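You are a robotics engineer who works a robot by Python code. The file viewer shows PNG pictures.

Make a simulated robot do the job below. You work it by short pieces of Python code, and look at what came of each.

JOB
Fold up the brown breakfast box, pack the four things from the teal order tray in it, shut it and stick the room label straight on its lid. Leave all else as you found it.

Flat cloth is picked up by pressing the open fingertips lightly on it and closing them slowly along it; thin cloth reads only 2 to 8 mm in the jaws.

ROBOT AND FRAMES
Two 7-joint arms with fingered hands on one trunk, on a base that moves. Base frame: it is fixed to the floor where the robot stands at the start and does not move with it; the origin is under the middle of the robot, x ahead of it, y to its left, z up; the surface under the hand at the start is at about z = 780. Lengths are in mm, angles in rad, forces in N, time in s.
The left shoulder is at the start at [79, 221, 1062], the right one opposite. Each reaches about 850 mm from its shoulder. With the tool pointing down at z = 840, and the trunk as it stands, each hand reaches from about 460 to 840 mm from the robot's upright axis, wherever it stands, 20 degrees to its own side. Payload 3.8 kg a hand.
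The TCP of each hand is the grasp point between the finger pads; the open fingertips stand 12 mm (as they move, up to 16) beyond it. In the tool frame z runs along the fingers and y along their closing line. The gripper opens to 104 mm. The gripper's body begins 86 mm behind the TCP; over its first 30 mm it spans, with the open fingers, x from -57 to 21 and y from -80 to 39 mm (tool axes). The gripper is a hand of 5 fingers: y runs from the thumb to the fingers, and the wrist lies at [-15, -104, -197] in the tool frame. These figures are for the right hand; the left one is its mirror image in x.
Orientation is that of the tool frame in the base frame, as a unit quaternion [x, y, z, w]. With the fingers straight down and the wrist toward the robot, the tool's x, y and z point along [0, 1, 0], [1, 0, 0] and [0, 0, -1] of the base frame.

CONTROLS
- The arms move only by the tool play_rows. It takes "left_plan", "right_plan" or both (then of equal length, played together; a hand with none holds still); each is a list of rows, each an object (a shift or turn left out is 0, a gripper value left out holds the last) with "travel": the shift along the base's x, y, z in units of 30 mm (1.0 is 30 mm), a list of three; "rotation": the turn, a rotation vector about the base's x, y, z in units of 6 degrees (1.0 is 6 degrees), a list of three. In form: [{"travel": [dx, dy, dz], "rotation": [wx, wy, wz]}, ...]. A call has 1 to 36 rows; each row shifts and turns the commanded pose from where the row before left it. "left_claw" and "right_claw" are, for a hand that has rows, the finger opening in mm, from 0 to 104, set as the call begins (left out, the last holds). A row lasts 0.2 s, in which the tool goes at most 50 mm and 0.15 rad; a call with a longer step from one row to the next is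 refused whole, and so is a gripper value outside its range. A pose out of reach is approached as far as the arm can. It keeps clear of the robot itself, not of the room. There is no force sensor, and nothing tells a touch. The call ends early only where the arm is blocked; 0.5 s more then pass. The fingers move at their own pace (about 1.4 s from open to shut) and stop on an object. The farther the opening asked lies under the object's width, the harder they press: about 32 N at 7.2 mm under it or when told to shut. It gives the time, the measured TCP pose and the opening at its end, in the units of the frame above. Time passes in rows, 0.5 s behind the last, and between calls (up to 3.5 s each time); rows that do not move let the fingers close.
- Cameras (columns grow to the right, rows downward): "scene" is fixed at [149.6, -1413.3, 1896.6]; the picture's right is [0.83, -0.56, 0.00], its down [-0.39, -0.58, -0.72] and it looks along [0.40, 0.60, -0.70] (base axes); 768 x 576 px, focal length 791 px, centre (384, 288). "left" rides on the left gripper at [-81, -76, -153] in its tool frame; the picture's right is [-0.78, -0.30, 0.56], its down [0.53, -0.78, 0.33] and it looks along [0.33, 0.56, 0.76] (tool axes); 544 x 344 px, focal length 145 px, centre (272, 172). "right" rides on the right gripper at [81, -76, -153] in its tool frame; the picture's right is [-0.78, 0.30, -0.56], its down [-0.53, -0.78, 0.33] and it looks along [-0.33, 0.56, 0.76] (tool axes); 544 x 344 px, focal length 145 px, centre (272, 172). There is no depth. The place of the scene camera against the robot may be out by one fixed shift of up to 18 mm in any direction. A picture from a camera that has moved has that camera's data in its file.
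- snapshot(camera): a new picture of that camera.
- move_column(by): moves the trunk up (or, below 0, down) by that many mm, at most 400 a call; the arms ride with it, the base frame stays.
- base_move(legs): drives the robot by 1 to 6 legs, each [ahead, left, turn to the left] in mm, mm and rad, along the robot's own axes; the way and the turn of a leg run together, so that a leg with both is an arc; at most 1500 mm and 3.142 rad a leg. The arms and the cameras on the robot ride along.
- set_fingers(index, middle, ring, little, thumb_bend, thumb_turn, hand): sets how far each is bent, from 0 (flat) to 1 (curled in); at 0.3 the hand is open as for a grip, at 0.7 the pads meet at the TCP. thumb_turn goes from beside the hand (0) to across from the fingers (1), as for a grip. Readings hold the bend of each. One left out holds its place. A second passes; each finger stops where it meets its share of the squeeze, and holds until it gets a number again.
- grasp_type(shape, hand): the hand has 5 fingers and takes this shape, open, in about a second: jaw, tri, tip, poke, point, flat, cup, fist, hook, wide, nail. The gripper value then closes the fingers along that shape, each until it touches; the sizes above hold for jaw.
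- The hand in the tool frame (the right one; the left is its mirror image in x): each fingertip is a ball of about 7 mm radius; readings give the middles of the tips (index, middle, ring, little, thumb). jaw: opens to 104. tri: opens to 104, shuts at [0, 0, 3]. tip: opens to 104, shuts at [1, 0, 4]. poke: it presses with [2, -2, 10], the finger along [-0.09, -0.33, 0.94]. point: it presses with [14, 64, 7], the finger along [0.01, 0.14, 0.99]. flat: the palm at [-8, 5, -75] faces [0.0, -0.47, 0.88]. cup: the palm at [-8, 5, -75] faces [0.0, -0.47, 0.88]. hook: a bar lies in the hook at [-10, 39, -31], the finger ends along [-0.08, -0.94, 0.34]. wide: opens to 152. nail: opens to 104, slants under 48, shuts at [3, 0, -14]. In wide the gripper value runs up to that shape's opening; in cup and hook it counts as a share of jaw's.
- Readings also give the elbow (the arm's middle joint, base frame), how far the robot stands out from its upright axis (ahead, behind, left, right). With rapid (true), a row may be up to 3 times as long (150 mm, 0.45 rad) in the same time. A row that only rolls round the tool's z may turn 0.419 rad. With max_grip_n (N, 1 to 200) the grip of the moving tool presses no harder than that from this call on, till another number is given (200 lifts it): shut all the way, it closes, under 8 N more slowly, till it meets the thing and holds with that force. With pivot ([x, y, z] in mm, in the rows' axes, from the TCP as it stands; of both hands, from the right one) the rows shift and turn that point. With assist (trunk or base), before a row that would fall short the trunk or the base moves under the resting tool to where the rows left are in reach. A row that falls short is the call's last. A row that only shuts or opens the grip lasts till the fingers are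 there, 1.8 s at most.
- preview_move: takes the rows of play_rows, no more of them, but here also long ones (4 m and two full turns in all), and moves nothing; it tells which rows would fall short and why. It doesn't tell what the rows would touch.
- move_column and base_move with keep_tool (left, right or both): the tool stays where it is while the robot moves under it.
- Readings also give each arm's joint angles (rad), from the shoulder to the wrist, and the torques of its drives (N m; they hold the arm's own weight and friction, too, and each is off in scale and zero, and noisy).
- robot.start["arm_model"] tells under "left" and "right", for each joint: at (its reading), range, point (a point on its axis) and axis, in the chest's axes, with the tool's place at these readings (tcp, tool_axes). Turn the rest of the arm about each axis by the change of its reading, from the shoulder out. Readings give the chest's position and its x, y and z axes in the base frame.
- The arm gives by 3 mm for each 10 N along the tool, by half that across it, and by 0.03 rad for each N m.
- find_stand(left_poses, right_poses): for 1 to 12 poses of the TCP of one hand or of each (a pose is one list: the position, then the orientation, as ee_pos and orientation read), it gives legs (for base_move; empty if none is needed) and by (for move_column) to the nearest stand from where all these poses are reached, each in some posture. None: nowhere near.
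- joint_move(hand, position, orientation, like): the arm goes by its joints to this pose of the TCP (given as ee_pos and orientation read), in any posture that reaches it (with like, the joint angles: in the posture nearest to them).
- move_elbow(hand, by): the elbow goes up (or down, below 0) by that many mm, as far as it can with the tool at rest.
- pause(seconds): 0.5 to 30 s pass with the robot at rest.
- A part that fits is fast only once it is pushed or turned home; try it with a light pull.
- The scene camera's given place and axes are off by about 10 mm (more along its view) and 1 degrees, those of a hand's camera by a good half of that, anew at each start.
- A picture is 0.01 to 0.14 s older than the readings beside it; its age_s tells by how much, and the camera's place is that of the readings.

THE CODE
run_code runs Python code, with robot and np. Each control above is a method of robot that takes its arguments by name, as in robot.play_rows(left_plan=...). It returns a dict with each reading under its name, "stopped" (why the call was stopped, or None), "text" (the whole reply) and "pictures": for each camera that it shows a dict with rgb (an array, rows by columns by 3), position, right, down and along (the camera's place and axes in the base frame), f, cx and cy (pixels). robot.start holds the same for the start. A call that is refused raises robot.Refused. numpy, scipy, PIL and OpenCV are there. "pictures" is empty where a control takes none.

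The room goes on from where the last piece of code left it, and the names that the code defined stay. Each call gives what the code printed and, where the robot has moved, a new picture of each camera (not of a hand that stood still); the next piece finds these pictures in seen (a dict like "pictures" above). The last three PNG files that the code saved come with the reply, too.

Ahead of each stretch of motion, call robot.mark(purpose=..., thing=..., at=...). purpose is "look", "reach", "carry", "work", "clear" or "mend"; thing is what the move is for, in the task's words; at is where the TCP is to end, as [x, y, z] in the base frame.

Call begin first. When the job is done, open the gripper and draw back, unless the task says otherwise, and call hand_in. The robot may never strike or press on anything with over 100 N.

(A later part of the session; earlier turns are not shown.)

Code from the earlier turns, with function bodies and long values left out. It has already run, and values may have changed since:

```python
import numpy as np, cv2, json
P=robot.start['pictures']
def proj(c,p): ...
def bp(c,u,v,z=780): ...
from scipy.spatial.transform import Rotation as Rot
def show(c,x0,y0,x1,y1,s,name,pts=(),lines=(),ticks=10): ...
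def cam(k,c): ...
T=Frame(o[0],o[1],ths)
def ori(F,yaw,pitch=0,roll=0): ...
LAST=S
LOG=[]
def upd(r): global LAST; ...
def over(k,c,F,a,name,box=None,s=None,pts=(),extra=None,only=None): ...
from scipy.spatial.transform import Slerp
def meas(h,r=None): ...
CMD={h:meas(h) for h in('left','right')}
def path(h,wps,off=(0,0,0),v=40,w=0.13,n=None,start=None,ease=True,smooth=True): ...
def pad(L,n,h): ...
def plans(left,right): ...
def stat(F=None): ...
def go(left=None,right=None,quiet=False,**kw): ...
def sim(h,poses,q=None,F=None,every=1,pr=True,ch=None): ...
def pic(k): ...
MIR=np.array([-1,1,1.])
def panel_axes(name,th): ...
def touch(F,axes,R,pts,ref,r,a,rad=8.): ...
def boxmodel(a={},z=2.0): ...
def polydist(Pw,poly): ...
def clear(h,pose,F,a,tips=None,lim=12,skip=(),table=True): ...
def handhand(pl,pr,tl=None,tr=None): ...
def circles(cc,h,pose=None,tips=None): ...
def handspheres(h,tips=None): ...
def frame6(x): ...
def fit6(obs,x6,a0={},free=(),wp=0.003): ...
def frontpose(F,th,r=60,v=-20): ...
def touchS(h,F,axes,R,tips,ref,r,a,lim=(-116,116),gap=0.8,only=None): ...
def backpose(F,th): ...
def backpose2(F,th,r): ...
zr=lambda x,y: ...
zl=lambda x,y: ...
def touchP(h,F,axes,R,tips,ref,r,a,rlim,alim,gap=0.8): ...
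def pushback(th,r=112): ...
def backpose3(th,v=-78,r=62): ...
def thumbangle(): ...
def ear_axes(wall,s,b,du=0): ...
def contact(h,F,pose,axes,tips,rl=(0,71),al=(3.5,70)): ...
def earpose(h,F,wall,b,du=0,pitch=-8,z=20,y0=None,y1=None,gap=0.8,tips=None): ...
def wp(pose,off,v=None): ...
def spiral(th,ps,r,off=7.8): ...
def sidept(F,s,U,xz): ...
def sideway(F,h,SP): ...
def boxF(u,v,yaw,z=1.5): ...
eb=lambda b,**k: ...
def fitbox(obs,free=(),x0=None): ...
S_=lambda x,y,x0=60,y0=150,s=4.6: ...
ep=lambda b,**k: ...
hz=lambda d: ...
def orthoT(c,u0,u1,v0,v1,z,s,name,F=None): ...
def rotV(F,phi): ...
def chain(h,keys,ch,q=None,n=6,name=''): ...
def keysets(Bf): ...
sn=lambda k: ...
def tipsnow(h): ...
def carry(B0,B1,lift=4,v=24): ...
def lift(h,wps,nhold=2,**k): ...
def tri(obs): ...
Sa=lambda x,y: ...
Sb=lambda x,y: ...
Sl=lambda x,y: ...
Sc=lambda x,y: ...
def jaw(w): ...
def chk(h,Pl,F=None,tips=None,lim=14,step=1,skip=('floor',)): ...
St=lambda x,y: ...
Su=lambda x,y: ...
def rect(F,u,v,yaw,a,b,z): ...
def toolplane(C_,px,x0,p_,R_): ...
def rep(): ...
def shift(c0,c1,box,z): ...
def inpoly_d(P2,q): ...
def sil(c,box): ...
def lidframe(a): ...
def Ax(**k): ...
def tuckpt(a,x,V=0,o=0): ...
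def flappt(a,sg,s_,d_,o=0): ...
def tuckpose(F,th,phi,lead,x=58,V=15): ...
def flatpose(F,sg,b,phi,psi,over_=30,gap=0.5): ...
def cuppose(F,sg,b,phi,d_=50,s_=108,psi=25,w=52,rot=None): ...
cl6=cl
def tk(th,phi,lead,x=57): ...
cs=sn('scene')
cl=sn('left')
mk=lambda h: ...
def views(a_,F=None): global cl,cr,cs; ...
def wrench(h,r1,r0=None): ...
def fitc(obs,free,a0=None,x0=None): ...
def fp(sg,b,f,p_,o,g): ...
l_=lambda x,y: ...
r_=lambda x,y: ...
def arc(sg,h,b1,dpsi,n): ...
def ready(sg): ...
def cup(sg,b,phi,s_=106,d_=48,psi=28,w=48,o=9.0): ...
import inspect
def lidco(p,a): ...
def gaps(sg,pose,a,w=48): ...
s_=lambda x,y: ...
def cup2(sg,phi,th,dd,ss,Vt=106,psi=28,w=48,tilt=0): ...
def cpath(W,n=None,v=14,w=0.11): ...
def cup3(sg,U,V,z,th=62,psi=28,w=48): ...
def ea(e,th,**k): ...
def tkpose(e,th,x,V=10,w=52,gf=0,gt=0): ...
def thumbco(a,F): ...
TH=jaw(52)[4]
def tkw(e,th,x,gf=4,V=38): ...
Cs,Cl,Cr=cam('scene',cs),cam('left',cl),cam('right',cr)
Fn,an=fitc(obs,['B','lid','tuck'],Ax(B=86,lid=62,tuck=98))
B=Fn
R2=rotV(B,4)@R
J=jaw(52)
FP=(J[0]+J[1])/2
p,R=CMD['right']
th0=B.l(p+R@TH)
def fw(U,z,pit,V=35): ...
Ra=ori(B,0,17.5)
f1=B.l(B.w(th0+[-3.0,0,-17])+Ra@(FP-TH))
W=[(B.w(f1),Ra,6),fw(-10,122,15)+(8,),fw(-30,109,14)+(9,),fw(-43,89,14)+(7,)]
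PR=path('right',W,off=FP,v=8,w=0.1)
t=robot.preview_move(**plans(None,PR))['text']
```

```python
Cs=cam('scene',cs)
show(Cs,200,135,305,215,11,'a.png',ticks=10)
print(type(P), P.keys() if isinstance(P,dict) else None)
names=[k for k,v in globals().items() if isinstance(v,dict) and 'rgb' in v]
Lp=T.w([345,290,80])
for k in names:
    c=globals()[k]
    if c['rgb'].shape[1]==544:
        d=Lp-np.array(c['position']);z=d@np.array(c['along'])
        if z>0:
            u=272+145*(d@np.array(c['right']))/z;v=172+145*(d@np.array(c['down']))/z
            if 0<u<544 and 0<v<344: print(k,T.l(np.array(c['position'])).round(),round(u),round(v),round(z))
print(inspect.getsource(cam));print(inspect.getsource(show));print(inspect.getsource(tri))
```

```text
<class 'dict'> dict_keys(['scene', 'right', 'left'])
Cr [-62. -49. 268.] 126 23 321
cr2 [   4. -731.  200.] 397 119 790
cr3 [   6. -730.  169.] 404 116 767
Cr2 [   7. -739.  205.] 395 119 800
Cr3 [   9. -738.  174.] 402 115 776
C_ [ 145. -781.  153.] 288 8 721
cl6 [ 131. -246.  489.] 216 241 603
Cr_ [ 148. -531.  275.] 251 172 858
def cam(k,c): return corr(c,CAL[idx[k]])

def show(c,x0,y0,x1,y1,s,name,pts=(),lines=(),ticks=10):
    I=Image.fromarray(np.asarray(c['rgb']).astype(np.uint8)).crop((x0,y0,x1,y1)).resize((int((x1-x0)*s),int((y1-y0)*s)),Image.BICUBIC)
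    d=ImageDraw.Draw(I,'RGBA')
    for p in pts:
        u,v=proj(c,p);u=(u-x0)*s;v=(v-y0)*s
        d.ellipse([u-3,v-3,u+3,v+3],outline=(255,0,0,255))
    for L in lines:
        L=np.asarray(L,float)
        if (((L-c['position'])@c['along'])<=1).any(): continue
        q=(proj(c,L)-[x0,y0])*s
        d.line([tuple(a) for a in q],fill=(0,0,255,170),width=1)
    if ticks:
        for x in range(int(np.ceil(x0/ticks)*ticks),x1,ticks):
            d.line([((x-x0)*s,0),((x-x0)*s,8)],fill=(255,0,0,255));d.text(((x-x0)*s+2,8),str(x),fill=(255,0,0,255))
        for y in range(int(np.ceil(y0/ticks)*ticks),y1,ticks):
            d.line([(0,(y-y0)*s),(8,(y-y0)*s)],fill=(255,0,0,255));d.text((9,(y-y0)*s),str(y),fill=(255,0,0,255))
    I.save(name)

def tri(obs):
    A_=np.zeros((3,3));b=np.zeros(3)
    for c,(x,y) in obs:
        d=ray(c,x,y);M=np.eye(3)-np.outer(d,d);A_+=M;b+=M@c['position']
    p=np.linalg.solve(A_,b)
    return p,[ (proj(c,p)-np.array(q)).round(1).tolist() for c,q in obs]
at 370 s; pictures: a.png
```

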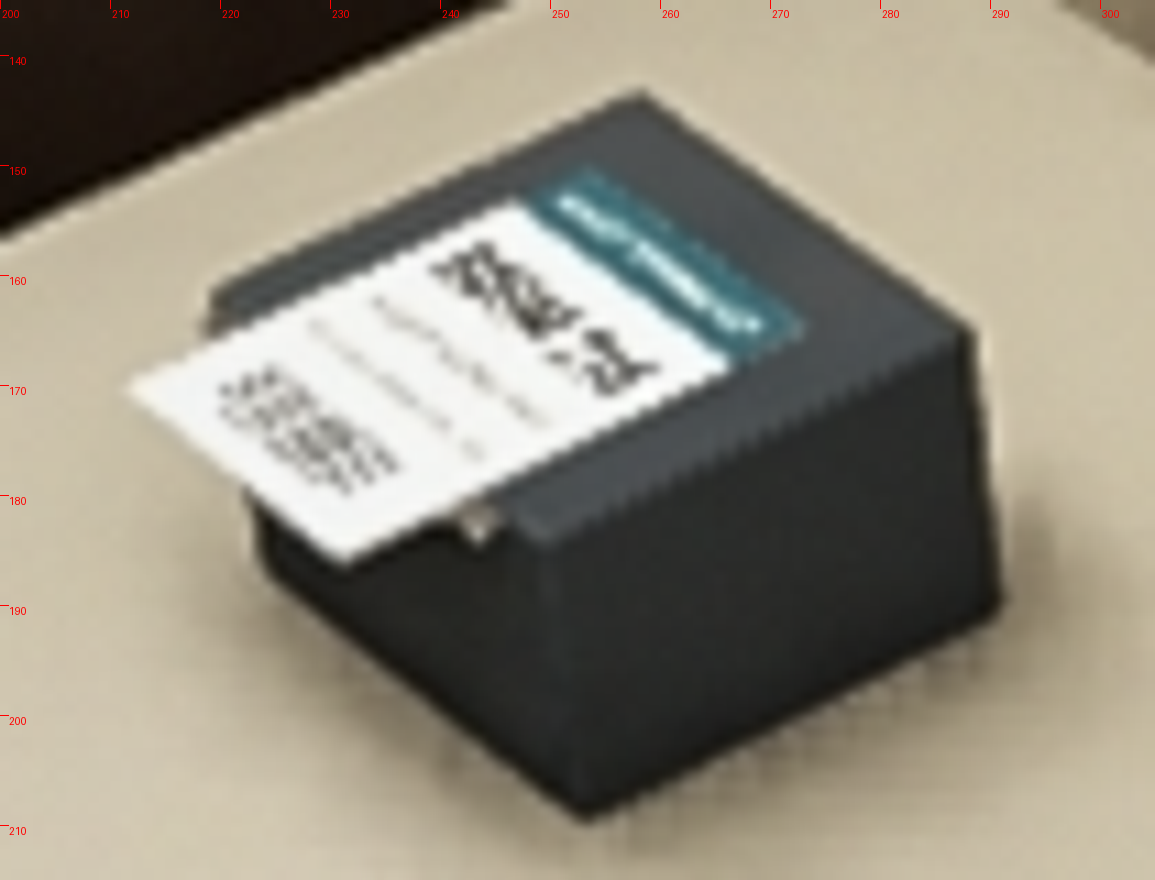

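```python
z_=lambda x,y:(200+x/11,135+y/11)
base=[z_(587,824),z_(1003,607),z_(263,572)];top=[z_(548,543),z_(972,333),z_(210,292),z_(641,90)]
bs=[T.l(bp(Cs,*q,780)) for q in base];print(np.round(bs,1))
for h in(70,75,80,85):
    print(h,np.round([T.l(bp(Cs,*q,780+h))[:2] for q in top],1).tolist())
lab=[z_(122,388),z_(342,567),z_(808,328),z_(586,167)]
for h in(75,80,85):
    L=np.array([T.l(bp(Cs,*q,780+h))[:2] for q in lab]);print(h,L.round(1).tolist(),np.linalg.norm(np.roll(L,-1,0)-L,axis=1).round(1))
Cr_old=Cr
show(Cr_old,80,0,200,80,9,'a.png')
show(cam('left',cl6),180,205,260,275,12,'b.png')
for k in('left','right'):
    c=cam(k,P[k]);print(k,T.l(c['position']).round(),proj(c,Lp))
```

```text
[[360.8 236.7   0. ]
 [467.8 235.4   0. ]
 [362.  352.4   0. ]]
70 [[362.0, 237.4], [467.3, 235.5], [362.5, 354.5], [471.0, 352.6]]
75 [[358.4, 231.6], [463.2, 229.6], [359.0, 348.1], [466.9, 346.2]]
80 [[354.9, 225.7], [459.1, 223.8], [355.4, 341.7], [462.8, 339.8]]
85 [[351.3, 219.9], [455.1, 218.0], [351.8, 335.3], [458.7, 333.4]]
75 [[326.9, 332.8], [324.3, 253.1], [440.1, 253.9], [441.5, 331.3]] [ 79.7 115.8  77.4 114.6]
80 [[323.5, 326.4], [320.9, 247.2], [436.1, 248.0], [437.6, 325.0]] [ 79.3 115.2  77.  114.1]
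85 [[320.1, 320.1], [317.5, 241.3], [432.2, 242.0], [433.6, 318.7]] [ 78.9 114.7  76.6 113.5]
left [176. 345. 404.] [336.978 152.988]
right [-29.  66. 439.] [145.502  57.53 ]
at 370 s; pictures: a.png, b.png
```

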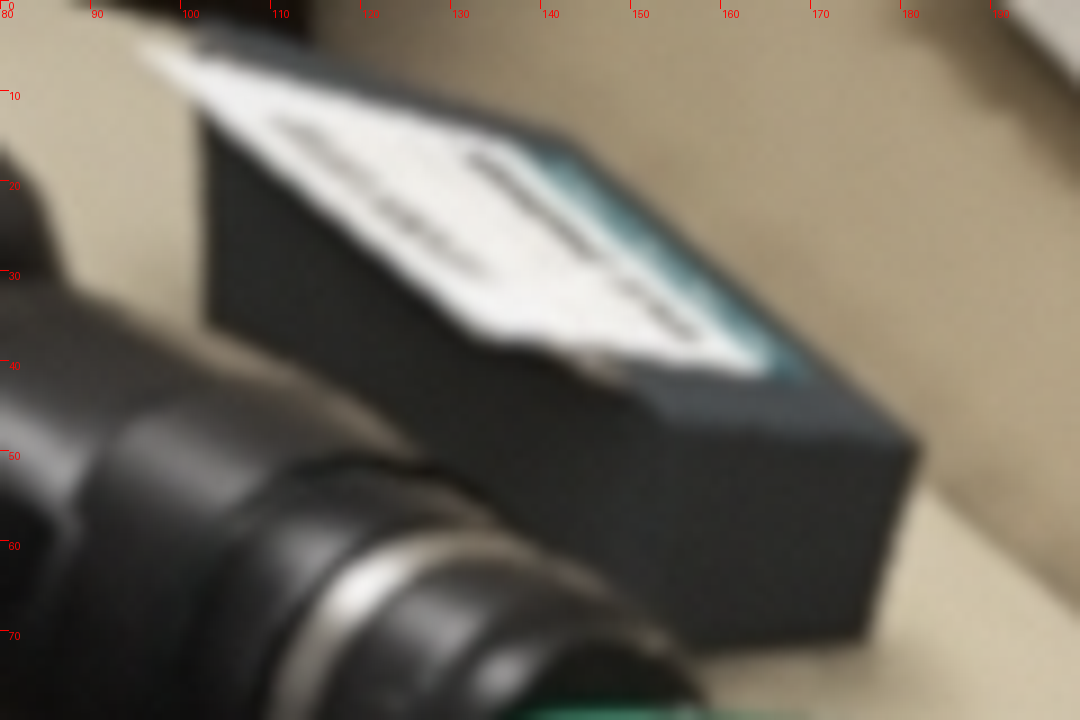

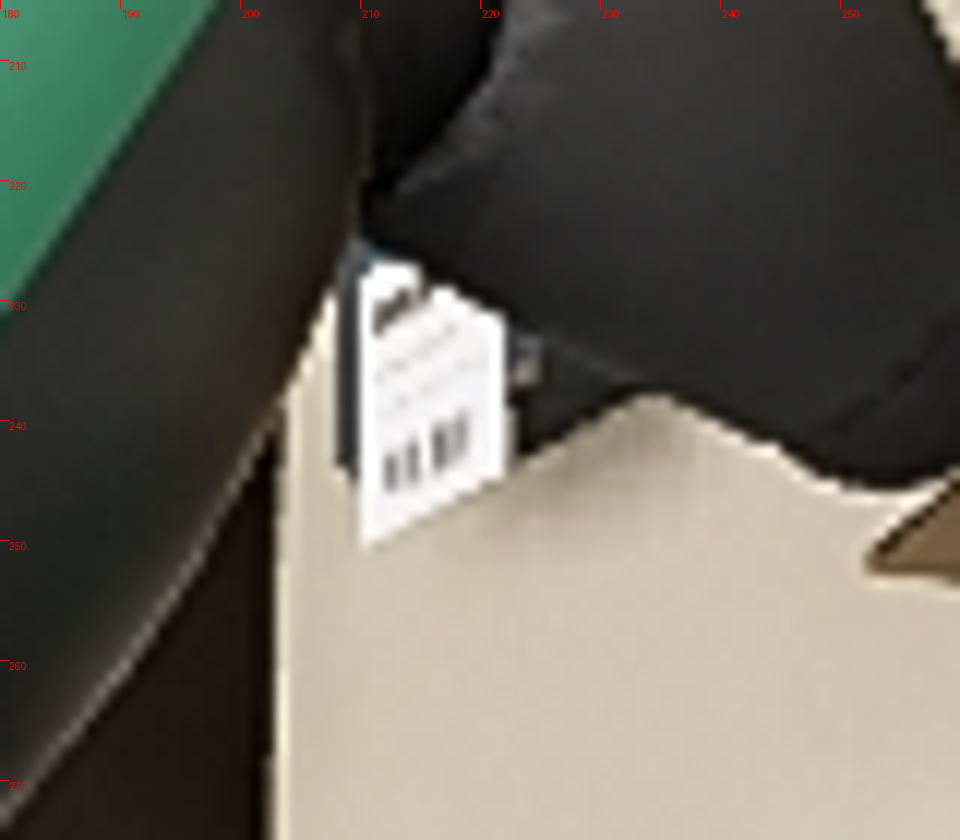

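```python
c0=cam('left',P['left'])
LB=np.array([T.l(bp(Cs,*q,780+71.5)) for q in lab]);print(LB.round(1))
show(c0,300,115,380,185,13,'a.png',lines=[T.w(np.vstack([LB,LB[:1]]))])
show(cam('scene',cs),590,410,710,520,9,'b.png')
show(cam('scene',cs),545,370,625,445,12,'c.png')
```

```text
[[329.3 337.2  71.5]
 [326.7 257.3  71.5]
 [442.8 258.1  71.5]
 [444.3 335.7  71.5]]
at 370 s; pictures: a.png, b.png, c.png
```

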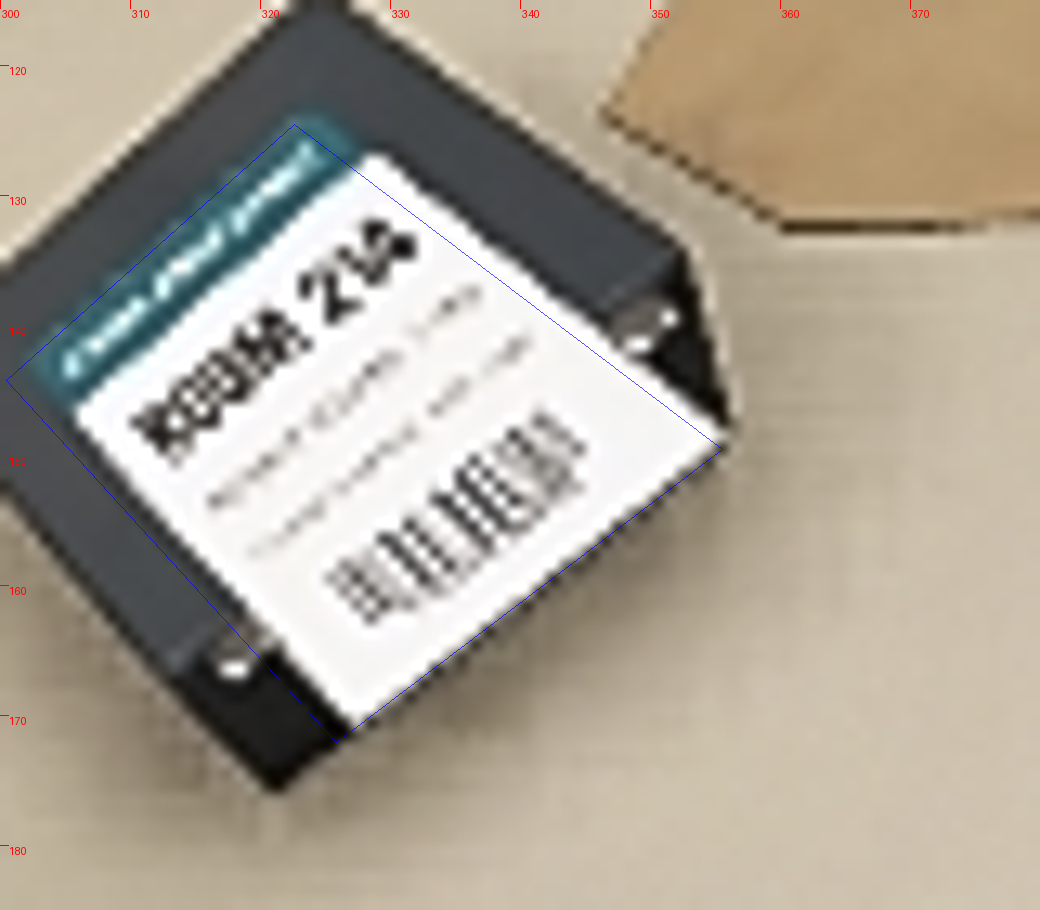

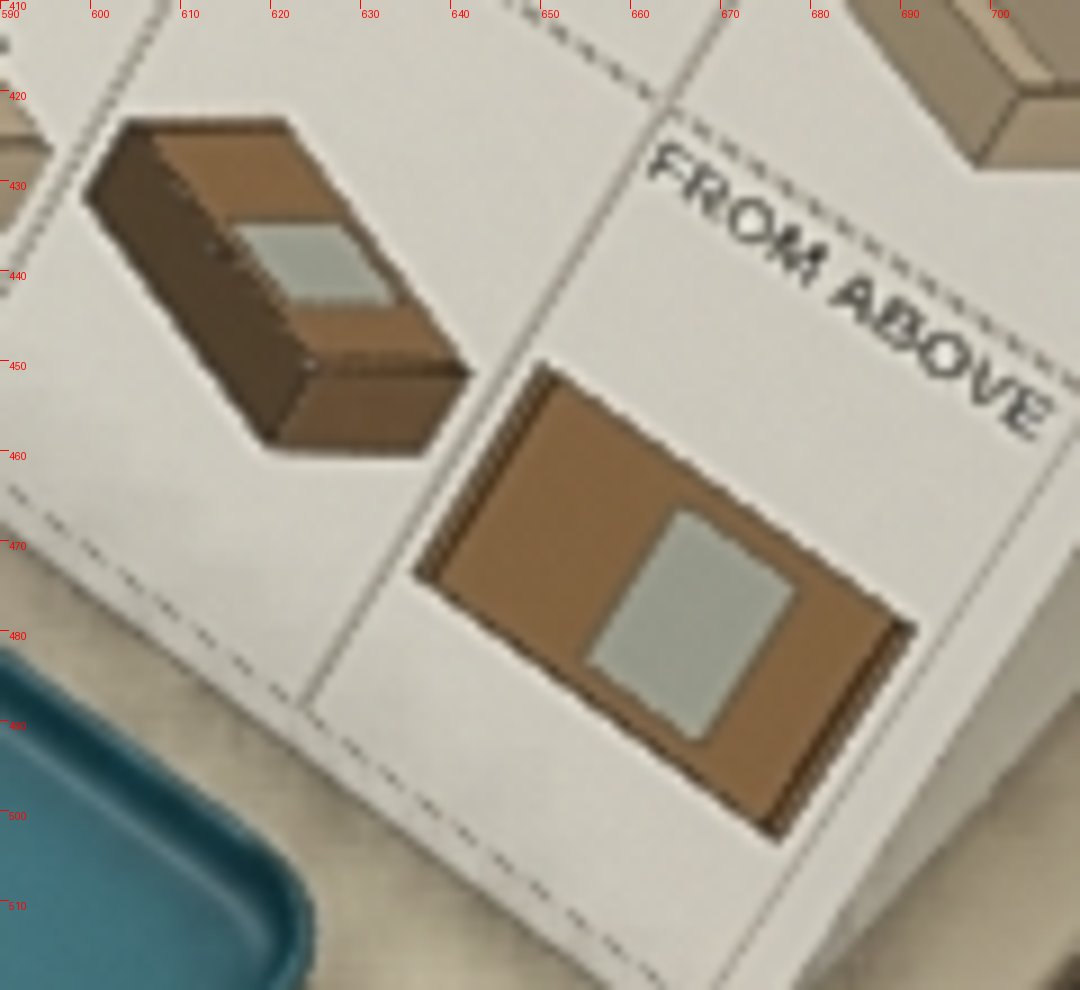

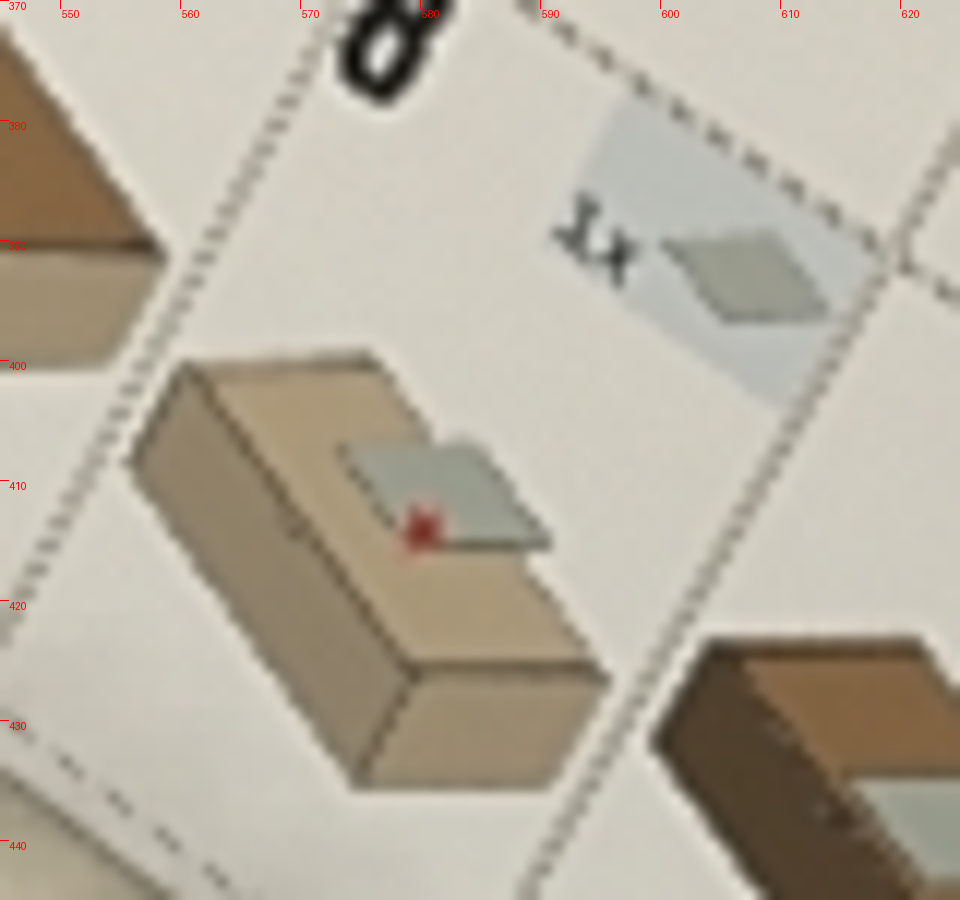

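```python
n_,C_s,r_s=handspheres('left',jaw(20)*MIR)
print(sorted(set(n_)))
for pit in(60,64,68,72):
    R=ori(T,0,pit);p=T.w([341,294,71.5]);l=T.l(p+C_s@R.T);d=l[:,2]-r_s
    print(pit,{k:round(min(d[i] for i in range(len(d)) if n_[i]==k)) for k in sorted(set(n_))})
print([(n_[i],C_s[i].round().tolist(),r_s[i]) for i in range(len(n_)) if n_[i] not in('palm',) and not n_[i].startswith(('ring','lit','mid'))])
pl,Rl=CMD['left']
Rp=ori(T,0,60);Rg=ori(T,0,65)
sl=Slerp([0,1],Rot.from_matrix([Rl,Rp]));print(np.degrees(Rot.from_matrix(Rp@Rl.T).magnitude()))
WR=np.array([15,-104,-197.])
print(T.l(pl+Rl@WR).round(),T.l(T.w([275,294,105])+Rp@WR).round())
W=[(pl+Rl@WR+T.R@[-3,8,24],Rl,16),(T.w([80,230,140]),sl(0.45).as_matrix()),(T.w([275,294,105])+Rp@WR,Rp)]
PL=path('left',W,off=WR,v=40,w=0.14)
PG=path('left',[(T.w([341,294,71.5]),Rg)],v=20,start=PL[-1])
print(len(PL));sim('left',PL+PG,every=2)
print(robot.preview_move(**plans(PL+PG,None))['text'][:700])
```

```text
['cam', 'flange', 'idx', 'idxT', 'lit', 'litT', 'mid', 'midT', 'palm', 'ring', 'ringT', 'th', 'thT', 'wrist']
60 {'cam': 60, 'flange': 53, 'idx': 90, 'idxT': 77, 'lit': 98, 'litT': 87, 'mid': 93, 'midT': 77, 'palm': 77, 'ring': 94, 'ringT': 80, 'th': 52, 'thT': 47, 'wrist': 44}
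64 {'cam': 47, 'flange': 42, 'idx': 90, 'idxT': 78, 'lit': 97, 'litT': 87, 'mid': 94, 'midT': 78, 'palm': 67, 'ring': 95, 'ringT': 80, 'th': 50, 'thT': 47, 'wrist': 28}
68 {'cam': 34, 'flange': 30, 'idx': 90, 'idxT': 79, 'lit': 96, 'litT': 87, 'mid': 94, 'midT': 79, 'palm': 58, 'ring': 95, 'ringT': 81, 'th': 49, 'thT': 47, 'wrist': 13}
72 {'cam': 22, 'flange': 19, 'idx': 91, 'idxT': 79, 'lit': 95, 'litT': 86, 'mid': 94, 'midT': 79, 'palm': 48, 'ring': 95, 'ringT': 81, 'th': 48, 'thT': 47, 'wrist': -3}
[('idx', [-7.0, 25.0, -77.0], np.float64(10.5)), ('idx', [-7.0, 31.0, -65.0], np.float64(10.0)), ('idx', [-7.0, 35.0, -53.0], np.float64(9.5)), ('idx', [-6.0, 37.0, -41.0], np.float64(9.0)), ('idx', [-6.0, 36.0, -29.0], np.float64(8.5)), ('idx', [-6.0, 32.0, -18.0], np.float64(8.0)), ('idx', [-6.0, 26.0, -7.0], np.float64(7.5)), ('idxT', [-6.0, 17.0, 4.0], np.float64(7.0)), ('th', [-6.0, -32.0, -92.0], np.float64(17.0)), ('th', [-5.0, -30.0, -78.0], np.float64(16.183673469387756)), ('th', [-4.0, -28.0, -65.0], np.float64(15.36734693877551)), ('th', [-3.0, -26.0, -51.0], np.float64(13.428571428571429)), ('th', [-3.0, -23.0, -38.0], np.float64(10.571428571428571)), ('th', [-2.0, -21.0, -24.0], np.float64(9.428571428571429)), ('th', [-1.0, -19.0, -11.0], np.float64(8.714285714285715)), ('thT', [0.0, -17.0, 3.0], np.float64(8.0)), ('flange', [15.0, -68.0, -149.0], np.float64(34.0)), ('wrist', [15.0, -86.0, -173.0], np.float64(36.0)), ('wrist', [15.0, -104.0, -197.0], np.float64(36.0)), ('wrist', [45.0, -104.0, -197.0], np.float64(30.0)), ('wrist', [-15.0, -104.0, -197.0], np.float64(30.0)), ('cam', [-85.0, -83.0, -162.0], np.float64(21.0)), ('cam', [-50.0, -88.0, -170.0], np.float64(8.0))]
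93.67424305725292
[120. 164. 108.] [ 52. 309. 113.]
15
1 0.0 [ 0.91  0.54 -0.41  1.22  2.36 -1.35 -0.96] mg 0.51 j 5 elb [-208.  195.   94.] wr [119. 166. 117.]
3 0.0 [ 0.89  0.56 -0.36  1.26  2.3  -1.27 -0.94] mg 0.56 j 5 elb [-212.  201.   95.] wr [114. 178. 134.]
5 0.0 [ 0.83  0.59 -0.29  1.32  2.19 -1.08 -0.97] mg 0.67 j 5 elb [-226.  210.   90.] wr [100. 199. 138.]
7 0.0 [ 0.77  0.62 -0.21  1.37  2.09 -0.88 -0.99] mg 0.77 j 5 elb [-241.  220.   86.] wr [ 84. 222. 140.]
9 0.0 [ 0.73  0.64 -0.15  1.38  1.99 -0.7  -1.02] mg 0.87 j 5 elb [-251.  226.   84.] wr [ 73. 244. 139.]
11 0.0 [ 0.69  0.65 -0.08  1.36  1.89 -0.52 -1.05] mg 0.97 j 5 elb [-259.  229.   82.] wr [ 64. 267. 133.]
13 0.0 [ 0.67  0.64 -0.01  1.32  1.81 -0.35 -1.12] mg 1.04 j 2 elb [-264.  228.   78.] wr [ 56. 291. 123.]
15 0.0 [ 0.66  0.6   0.07  1.28  1.77 -0.24 -1.22] mg 1.0 j 2 elb [-263.  221.   73.] wr [ 52. 309. 113.]
17 0.0 [ 0.79  0.43  0.2   1.1   1.85 -0.37 -1.54] mg 0.84 j 2 elb [-227.  183.   70.] wr [ 77. 309.  93.]
19 0.0 [ 0.99  0.32  0.38  0.77  1.95 -0.53 -1.93] mg 0.72 j 2 elb [-180.  156.   98.] wr [110. 309.  67.]
20 0.0 [ 1.06  0.31  0.43  0.65  1.96 -0.57 -2.04] mg 0.62 j 4 elb [-168.  155.  111.] wr [118. 309.  60.]
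every row is in reach
left fingertips at the last pose, as now bent (base frame): [[669.0, -52.0, 877.0], [667.0, -35.0, 878.0], [661.0, -19.0, 880.0], [648.0, -6.0, 886.0], [641.0, -50.0, 823.0]]
at 370 s; pictures: scene
```

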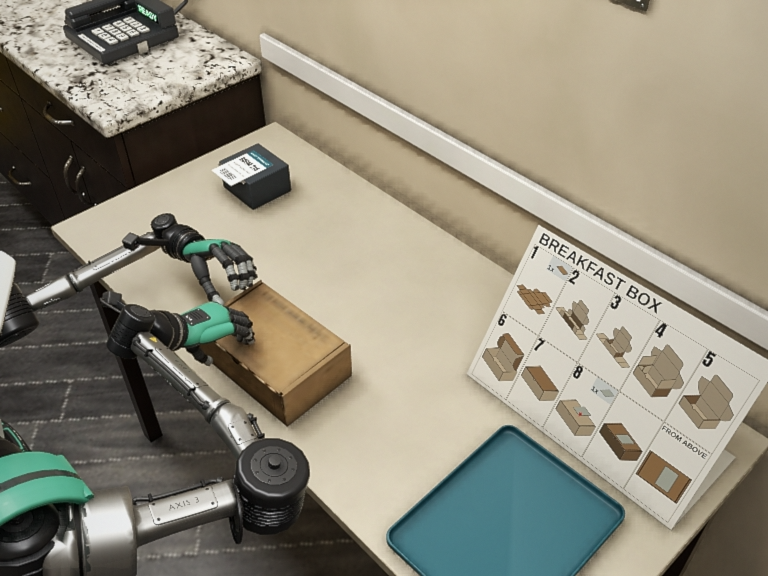

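```python
qg,_=sim('left',PL+PG,pr=False)
PC=path('left',[(T.w([346,294,125]),ori(T,0,66),20),(T.w([270,180,175]),ori(T,0,70)),(B.w([-20,60,165]),ori(B,0,73)),(B.w([-45,-20,135]),ori(B,0,74)),(B.w([-45,-20,112]),ori(B,0,75),10)],v=45,start=PG[-1])
print(len(PC));qp,_=sim('left',PC,q=qg,every=2)
pr,Rr=CMD['right']
Rw=ori(B,80,-2)
PRw=path('right',[(pr+[0,0,22],Rr,14),(B.w([-40,-40,150]),ori(B,35,6)),(B.w([35,-120,150]),Rw)],v=40)
PP=path('right',[(B.w([42,-20,112]),ori(B,90,-2)),(B.w([42,-20,92]),ori(B,90,-2)),(B.w([-45,-20,92]),ori(B,90,-2))],start=PRw[-1],v=25)
print(len(PRw));sim('right',PRw+PP,every=3)
print(handhand(PC[-1],PRw[-1]),handhand(PC[-1],(B.w([42,-20,92]),ori(B,90,-2)),jaw(0)*MIR,jaw(36)))
for i in range(max(len(PL),len(PRw))): print(i,handhand(PL[min(i,len(PL)-1)],PRw[min(i,len(PRw)-1)]),clear('left',PL[min(i,len(PL)-1)],B,ea(0,90),jaw(48)*MIR,lim=10),'|',clear('right',PRw[min(i,len(PRw)-1)],B,ea(0,90),jaw(44),lim=10))
```

```text
22
1 0.0 [ 1.07  0.31  0.42  0.67  1.94 -0.56 -2.01] mg 0.64 j 4 elb [-167.  155.  112.] wr [120. 309.  69.]
3 0.0 [ 1.06  0.32  0.37  0.76  1.88 -0.51 -1.87] mg 0.72 j 2 elb [-168.  157.  112.] wr [123. 309. 100.]
5 0.0 [ 0.94  0.32  0.29  1.02  1.78 -0.41 -1.63] mg 0.72 j 2 elb [-189.  155.   88.] wr [110. 288. 126.]
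7 0.0 [ 0.67  0.38  0.1   1.5   1.21 -0.16 -0.84] mg 0.78 j 2 elb [-249.  165.   46.] wr [ 62. 215. 145.]
9 0.0 [ 0.54  0.08  0.21  1.77  0.84 -0.28 -0.75] mg 0.48 j 2 elb [-275.   83.   10.] wr [ 19. 150. 142.]
11 0.0 [ 0.39 -0.14  0.17  1.99  0.63 -0.3  -0.73] mg 0.26 j 2 elb [-317.   18.   -2.] wr [-27.  85. 139.]
13 0.0 [ 0.2  -0.31  0.02  2.15  0.45 -0.24 -0.73] mg 0.09 j 2 elb [-368.  -34.    1.] wr [-72.  19. 134.]
15 11.9 [ 0.01 -0.4  -0.19  2.21  0.26 -0.11 -0.74] mg 0.0 j 2 elb [-419.  -65.   14.] wr [-110.  -46.  126.]
17 59.3 [-0.14 -0.4  -0.4   2.16  0.2   0.07 -0.86] mg 0.0 j 2 elb [-460.  -71.   25.] wr [-142. -112.   99.]
19 25.2 [-0.14 -0.4  -0.53  2.01  0.51  0.3  -1.18] mg 0.0 j 2 elb [-461.  -74.   27.] wr [-151. -173.   78.]
21 0.0 [-0.09 -0.36 -0.53  1.96  0.62  0.38 -1.22] mg 0.04 j 2 elb [-451.  -63.   19.] wr [-146. -178.   68.]
22 0.0 [-0.08 -0.33 -0.54  1.95  0.66  0.41 -1.24] mg 0.07 j 2 elb [-448.  -56.   16.] wr [-146. -178.   64.]
14
1 0.0 [ 1.59  0.4  -1.44  2.08  0.51 -1.68  1.49] mg 0.32 j 6 elb [-111. -475.  221.] wr [-110. -148.  260.]
4 0.0 [ 1.66  0.56 -1.35  2.12  0.73 -1.48  1.22] mg 0.4 j 4 elb [-123. -517.  245.] wr [ -85. -195.  304.]
7 0.0 [ 1.68  0.78 -1.25  1.99  1.17 -1.17  0.59] mg 0.52 j 4 elb [-158. -573.  258.] wr [ -15. -286.  336.]
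10 0.0 [ 1.67  0.77 -1.21  1.71  1.56 -1.16 -0.11] mg 0.8 j 4 elb [-157. -572.  258.] wr [  60. -340.  344.]
13 0.0 [ 1.71  0.61 -1.18  1.27  1.8  -1.4  -0.74] mg 0.61 j 6 elb [-129. -532.  264.] wr [ 145. -373.  351.]
16 0.0 [ 1.73  0.44 -1.2   1.11  1.81 -1.43 -0.85] mg 0.58 j 6 elb [-108. -486.  268.] wr [ 166. -322.  347.]
19 0.0 [ 1.71  0.29 -1.22  0.97  1.8  -1.42 -0.97] mg 0.59 j 6 elb [ -97. -444.  258.] wr [ 179. -274.  314.]
22 0.0 [ 1.64  0.41 -1.24  1.22  1.78 -1.35 -0.87] mg 0.65 j 6 elb [-108. -478.  241.] wr [ 146. -275.  294.]
24 0.0 [ 1.6   0.56 -1.24  1.53  1.77 -1.3  -0.71] mg 0.7 j 6 elb [-126. -518.  233.] wr [  92. -278.  294.]
idxT/idx:73 idxT/th:65
0 idxT/idx:41 thT/OL:4 thT/IL:4 thT/lid:7 thT/dL:7 | idxT/lid:4 midT/lid:4 ringT/lid:8
1 idxT/idx:44  | 
2 idxT/idx:59  | 
3 idxT/idx:86  | 
4 idxT/idx:121  | 
5 idxT/idx:160  | 
6 idxT/idx:199  | 
7 idxT/mid:238  | 
8 idxT/mid:277  | 
9 idxT/mid:318  | 
10 cam/idx:346  | 
11 cam/idx:368  | 
12 cam/mid:390  | 
13 cam/mid:409  | 
14 cam/mid:417  |
at 370 s; pictures: none, as the robot has not moved
```

```python
ch=PL[1::2]+[PL[-1]]+PG[1::2]+[PG[-1]]+PC
print(len(ch))
print(robot.preview_move(**plans(ch,PRw[1::2]+[PRw[-1]]))['text'][:1200])
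```

```text
33
every row is in reach
left fingertips at the last pose, as now bent (base frame): [[473.0, -564.0, 922.0], [469.0, -547.0, 922.0], [462.0, -531.0, 924.0], [448.0, -519.0, 928.0], [454.0, -561.0, 863.0]]
right fingertips at the last pose, as now bent (base frame): [[551.0, -611.0, 926.0], [569.0, -612.0, 926.0], [585.0, -609.0, 930.0], [600.0, -605.0, 942.0], [560.0, -677.0, 929.0]]
at 370 s; pictures: scene
```

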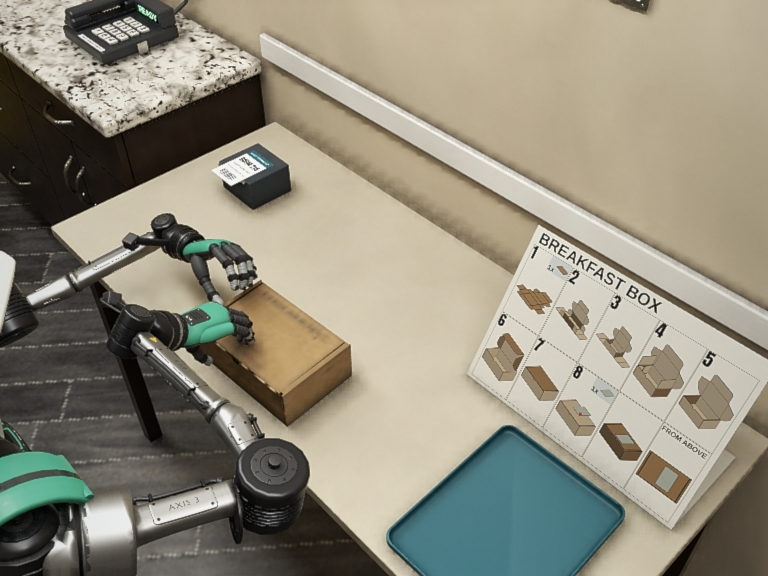

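```python
robot.mark(purpose='reach',thing='room label',at=PL[-1][0].tolist())
r=go(PL,PRw,quiet=True,right_claw=36)
r=upd(robot.grasp_type(shape='tri',hand='left'));stat(T)
cs,cl,cr=sn('scene'),sn('left'),sn('right')
over('scene',cs,B,ea(0,90),'a.png',box=(170,250,400,440),s=4.6,only=['floor','lid','OL','OR'])
show(cam('left',cl),180,90,360,260,6,'b.png',lines=[T.w(np.vstack([LB,LB[:1]]))])
over('right',cr,B,ea(0,90),'c.png',box=(120,60,400,330),s=3.8,only=['floor','lid','OL','OR'])
```

```text
left tcp [274.1 294.1 106.2] err [-0.9  0.1  1.2] rot [ 0.3 -0.1 -0. ] w 96.7 bend [0.33, 0.3, 0.92, 0.93, 0.33, 0.98] 
   q [0.641, 0.681, -0.016, 1.304, 1.944, -0.162, -1.286] elb [-271.  239.   82.] 
   tips [[305.3, 284.9, 153.7], [306.5, 301.1, 155.3], [226.7, 318.9, 123.6], [220.4, 329.9, 127.1], [247.1, 294.6, 55.1]]
right tcp [ 155.2 -277.7  152.6] err [-1.6 -0.6  1.1] rot [-0.1 -0.1 -0.1] w 36.1 bend [0.56, 0.56, 0.56, 0.56, 0.55, 1.0] 
   q [1.679, 0.564, -1.093, 1.201, 1.759, -1.487, -0.822] elb [-123. -521.  258.] 
   tips [[152.3, -252.2, 146.7], [168.4, -254.7, 147.7], [185.1, -255.5, 152.1], [201.7, -255.8, 163.7], [152.3, -303.1, 150.3]]
at 375 s; pictures: scene, right, left, a.png, b.png, c.png
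```

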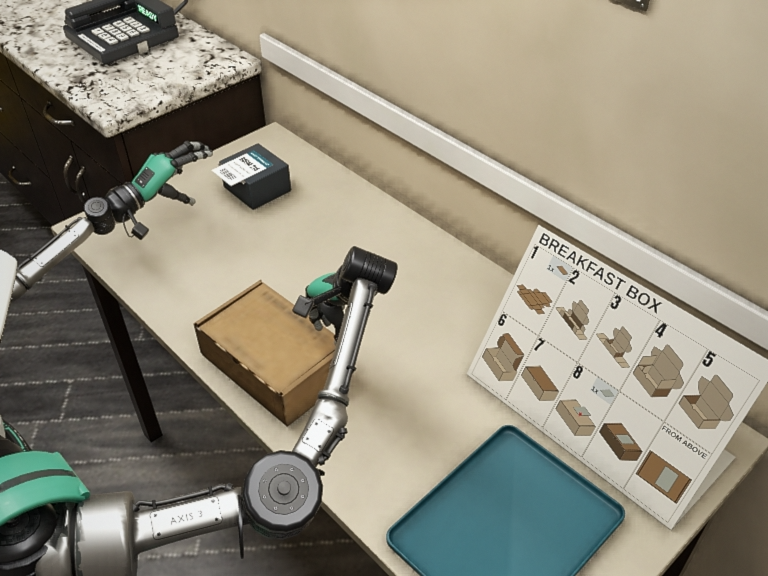

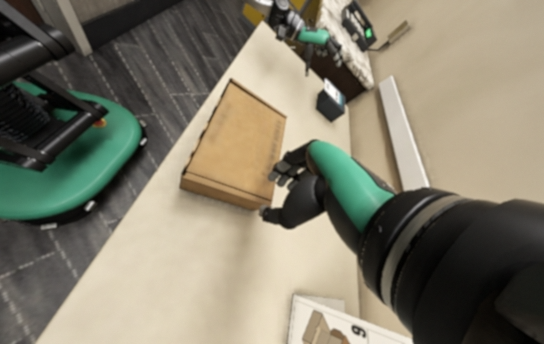

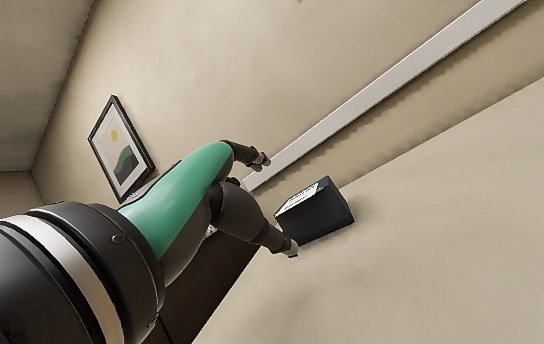

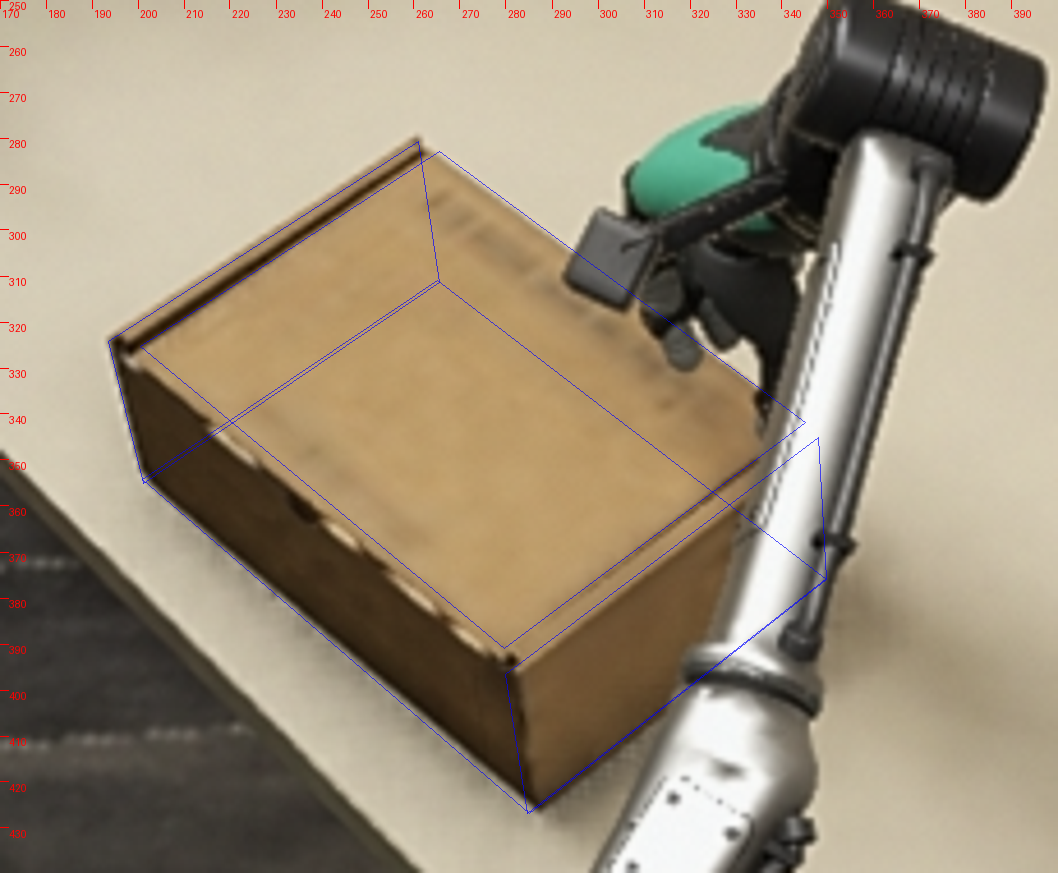

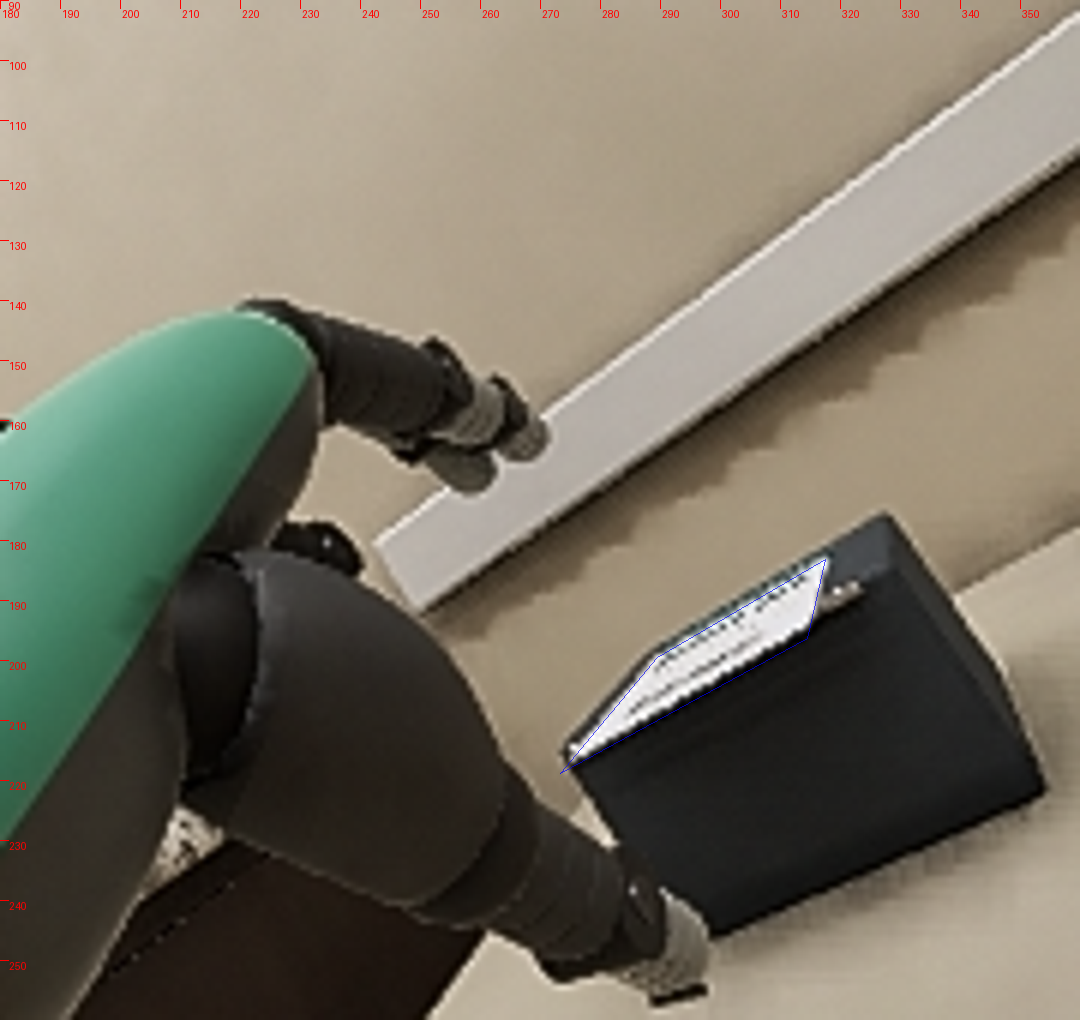

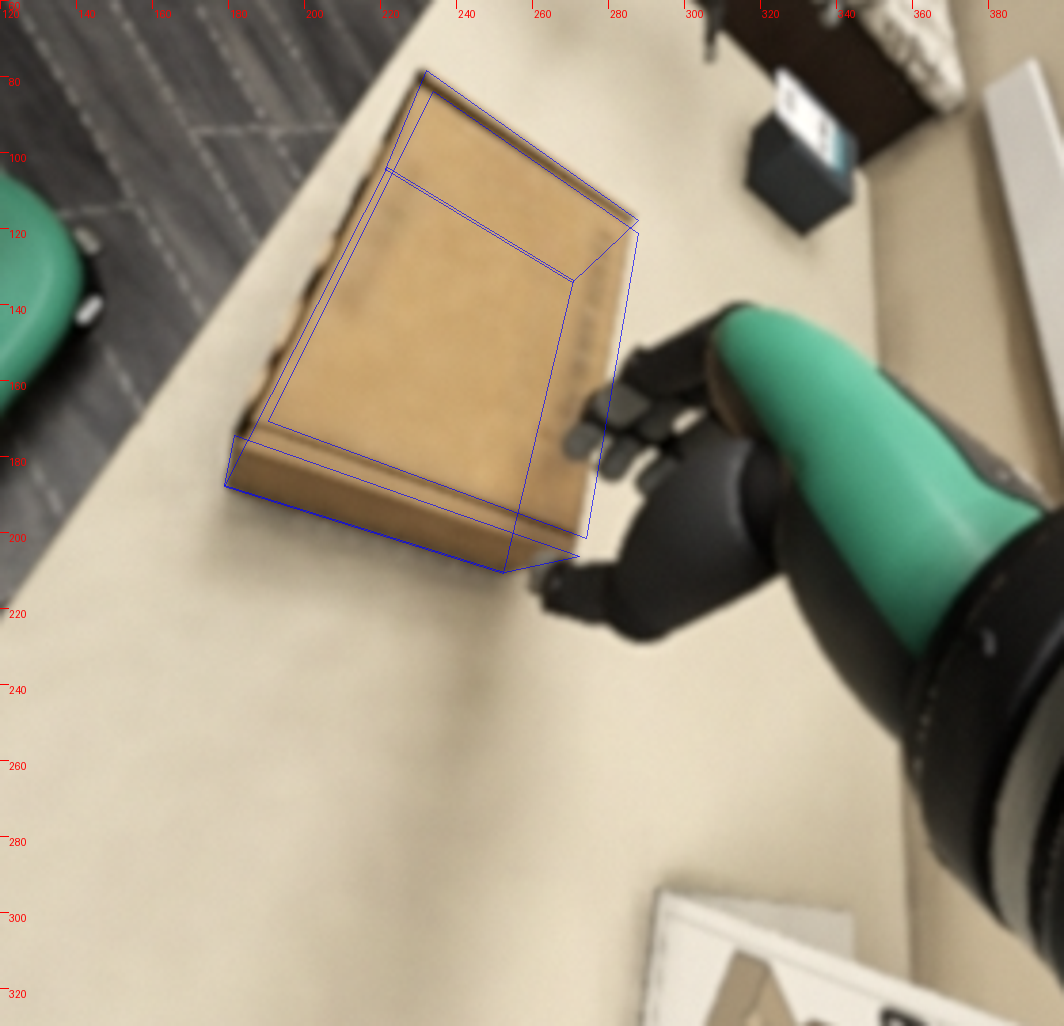

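```python
Cl=cam('left',cl);Cs=cam('scene',cs)
show(Cl,268,170,335,228,16,'a.png')
b_=lambda x,y:(180+x/6,90+y/6);a_=lambda x,y:(300+x/13,115+y/13)
for nm,ql,q0,qs in[('nl',b_(568,762),a_(355,722),lab[0]),('nr',b_(810,631),a_(730,432),lab[1])]:
    for obs in([(Cl,ql),(c0,q0)],[(Cl,ql),(Cs,qs)],[(Cl,ql),(c0,q0),(Cs,qs)]):
        p,e=tri(obs);print(nm,T.l(p).round(1),e)
for nm,q in[('botR',b_(1047,790)),]: print(nm,T.l(bp(Cl,*q,780)).round(1))
p,e=tri([(Cl,b_(888,572)),(Cs,top[0])]);print('topFR',T.l(p).round(1),e)
print(LAST['left_fingertips'])
for x in LOG:
    if x.get('left_shape')=='tri' or x.get('right_shape')=='tri':
        for h in('left','right'):
            if x[h+'_shape']=='tri': print(x['time_s'],h,x[h+'_gripper_width'],x[h+'_fingertips'])
```

```text
nl [328.9 332.7  73.5] [[0.2, -0.2], [-0.0, 0.2]]
nl [327.4 332.9  74. ] [[-0.4, -0.1], [0.2, 0.2]]
nl [328.  332.9  74.1] [[-0.3, -0.3], [0.1, 0.4], [0.4, 0.1]]
nr [327.4 255.4  72.9] [[0.2, -0.3], [-0.1, 0.2]]
nr [325.7 255.6  73. ] [[0.0, 0.0], [-0.0, -0.0]]
nr [326.4 255.5  73.1] [[0.1, -0.3], [0.1, 0.5], [0.3, -0.2]]
botR [361.9 233.3   0. ]
topFR [361.1 235.7  70.7] [[-0.4, -0.1], [0.1, 0.3]]
[[-9.0, 56.8, 3.4], [7.2, 58.7, 3.7], [24.9, -8.6, -49.7], [35.9, -8.7, -56.9], [0.3, -57.8, 2.0]]
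308.7 left 103.1 [[-8.4, 57.4, 3.0], [8.8, 58.3, 3.8], [25.0, -8.2, -50.9], [36.3, -9.1, -56.1], [0.2, -58.8, 2.6]]
311.0 left 24.9 [[-8.1, 20.0, 3.5], [9.6, 19.6, 2.9], [25.0, -6.4, -55.1], [36.2, -6.8, -61.3], [0.1, -20.0, 3.0]]
313.2 left 0.2 [[-8.6, 4.7, 3.1], [7.4, 5.1, 4.0], [25.6, -6.8, -62.5], [35.9, -7.2, -68.4], [-0.5, -8.8, 2.9]]
316.9 left 0.2 [[-8.2, 5.7, 3.5], [10.0, 6.2, 5.2], [24.3, -4.1, -66.3], [37.3, -6.3, -70.7], [-0.9, -6.8, 3.9]]
319.8 left 51.8 [[-8.2, 32.6, 4.3], [8.6, 33.1, 4.6], [24.6, -7.2, -55.1], [36.2, -8.5, -62.1], [0.2, -33.8, 2.0]]
324.1 left 51.8 [[-8.2, 32.6, 4.3], [8.6, 33.1, 4.6], [24.6, -7.2, -55.1], [36.2, -8.5, -62.1], [0.2, -33.8, 2.0]]
374.8 left 96.7 [[-9.0, 56.8, 3.4], [7.2, 58.7, 3.7], [24.9, -8.6, -49.7], [35.9, -8.7, -56.9], [0.3, -57.8, 2.0]]
at 375 s; pictures: a.png
```

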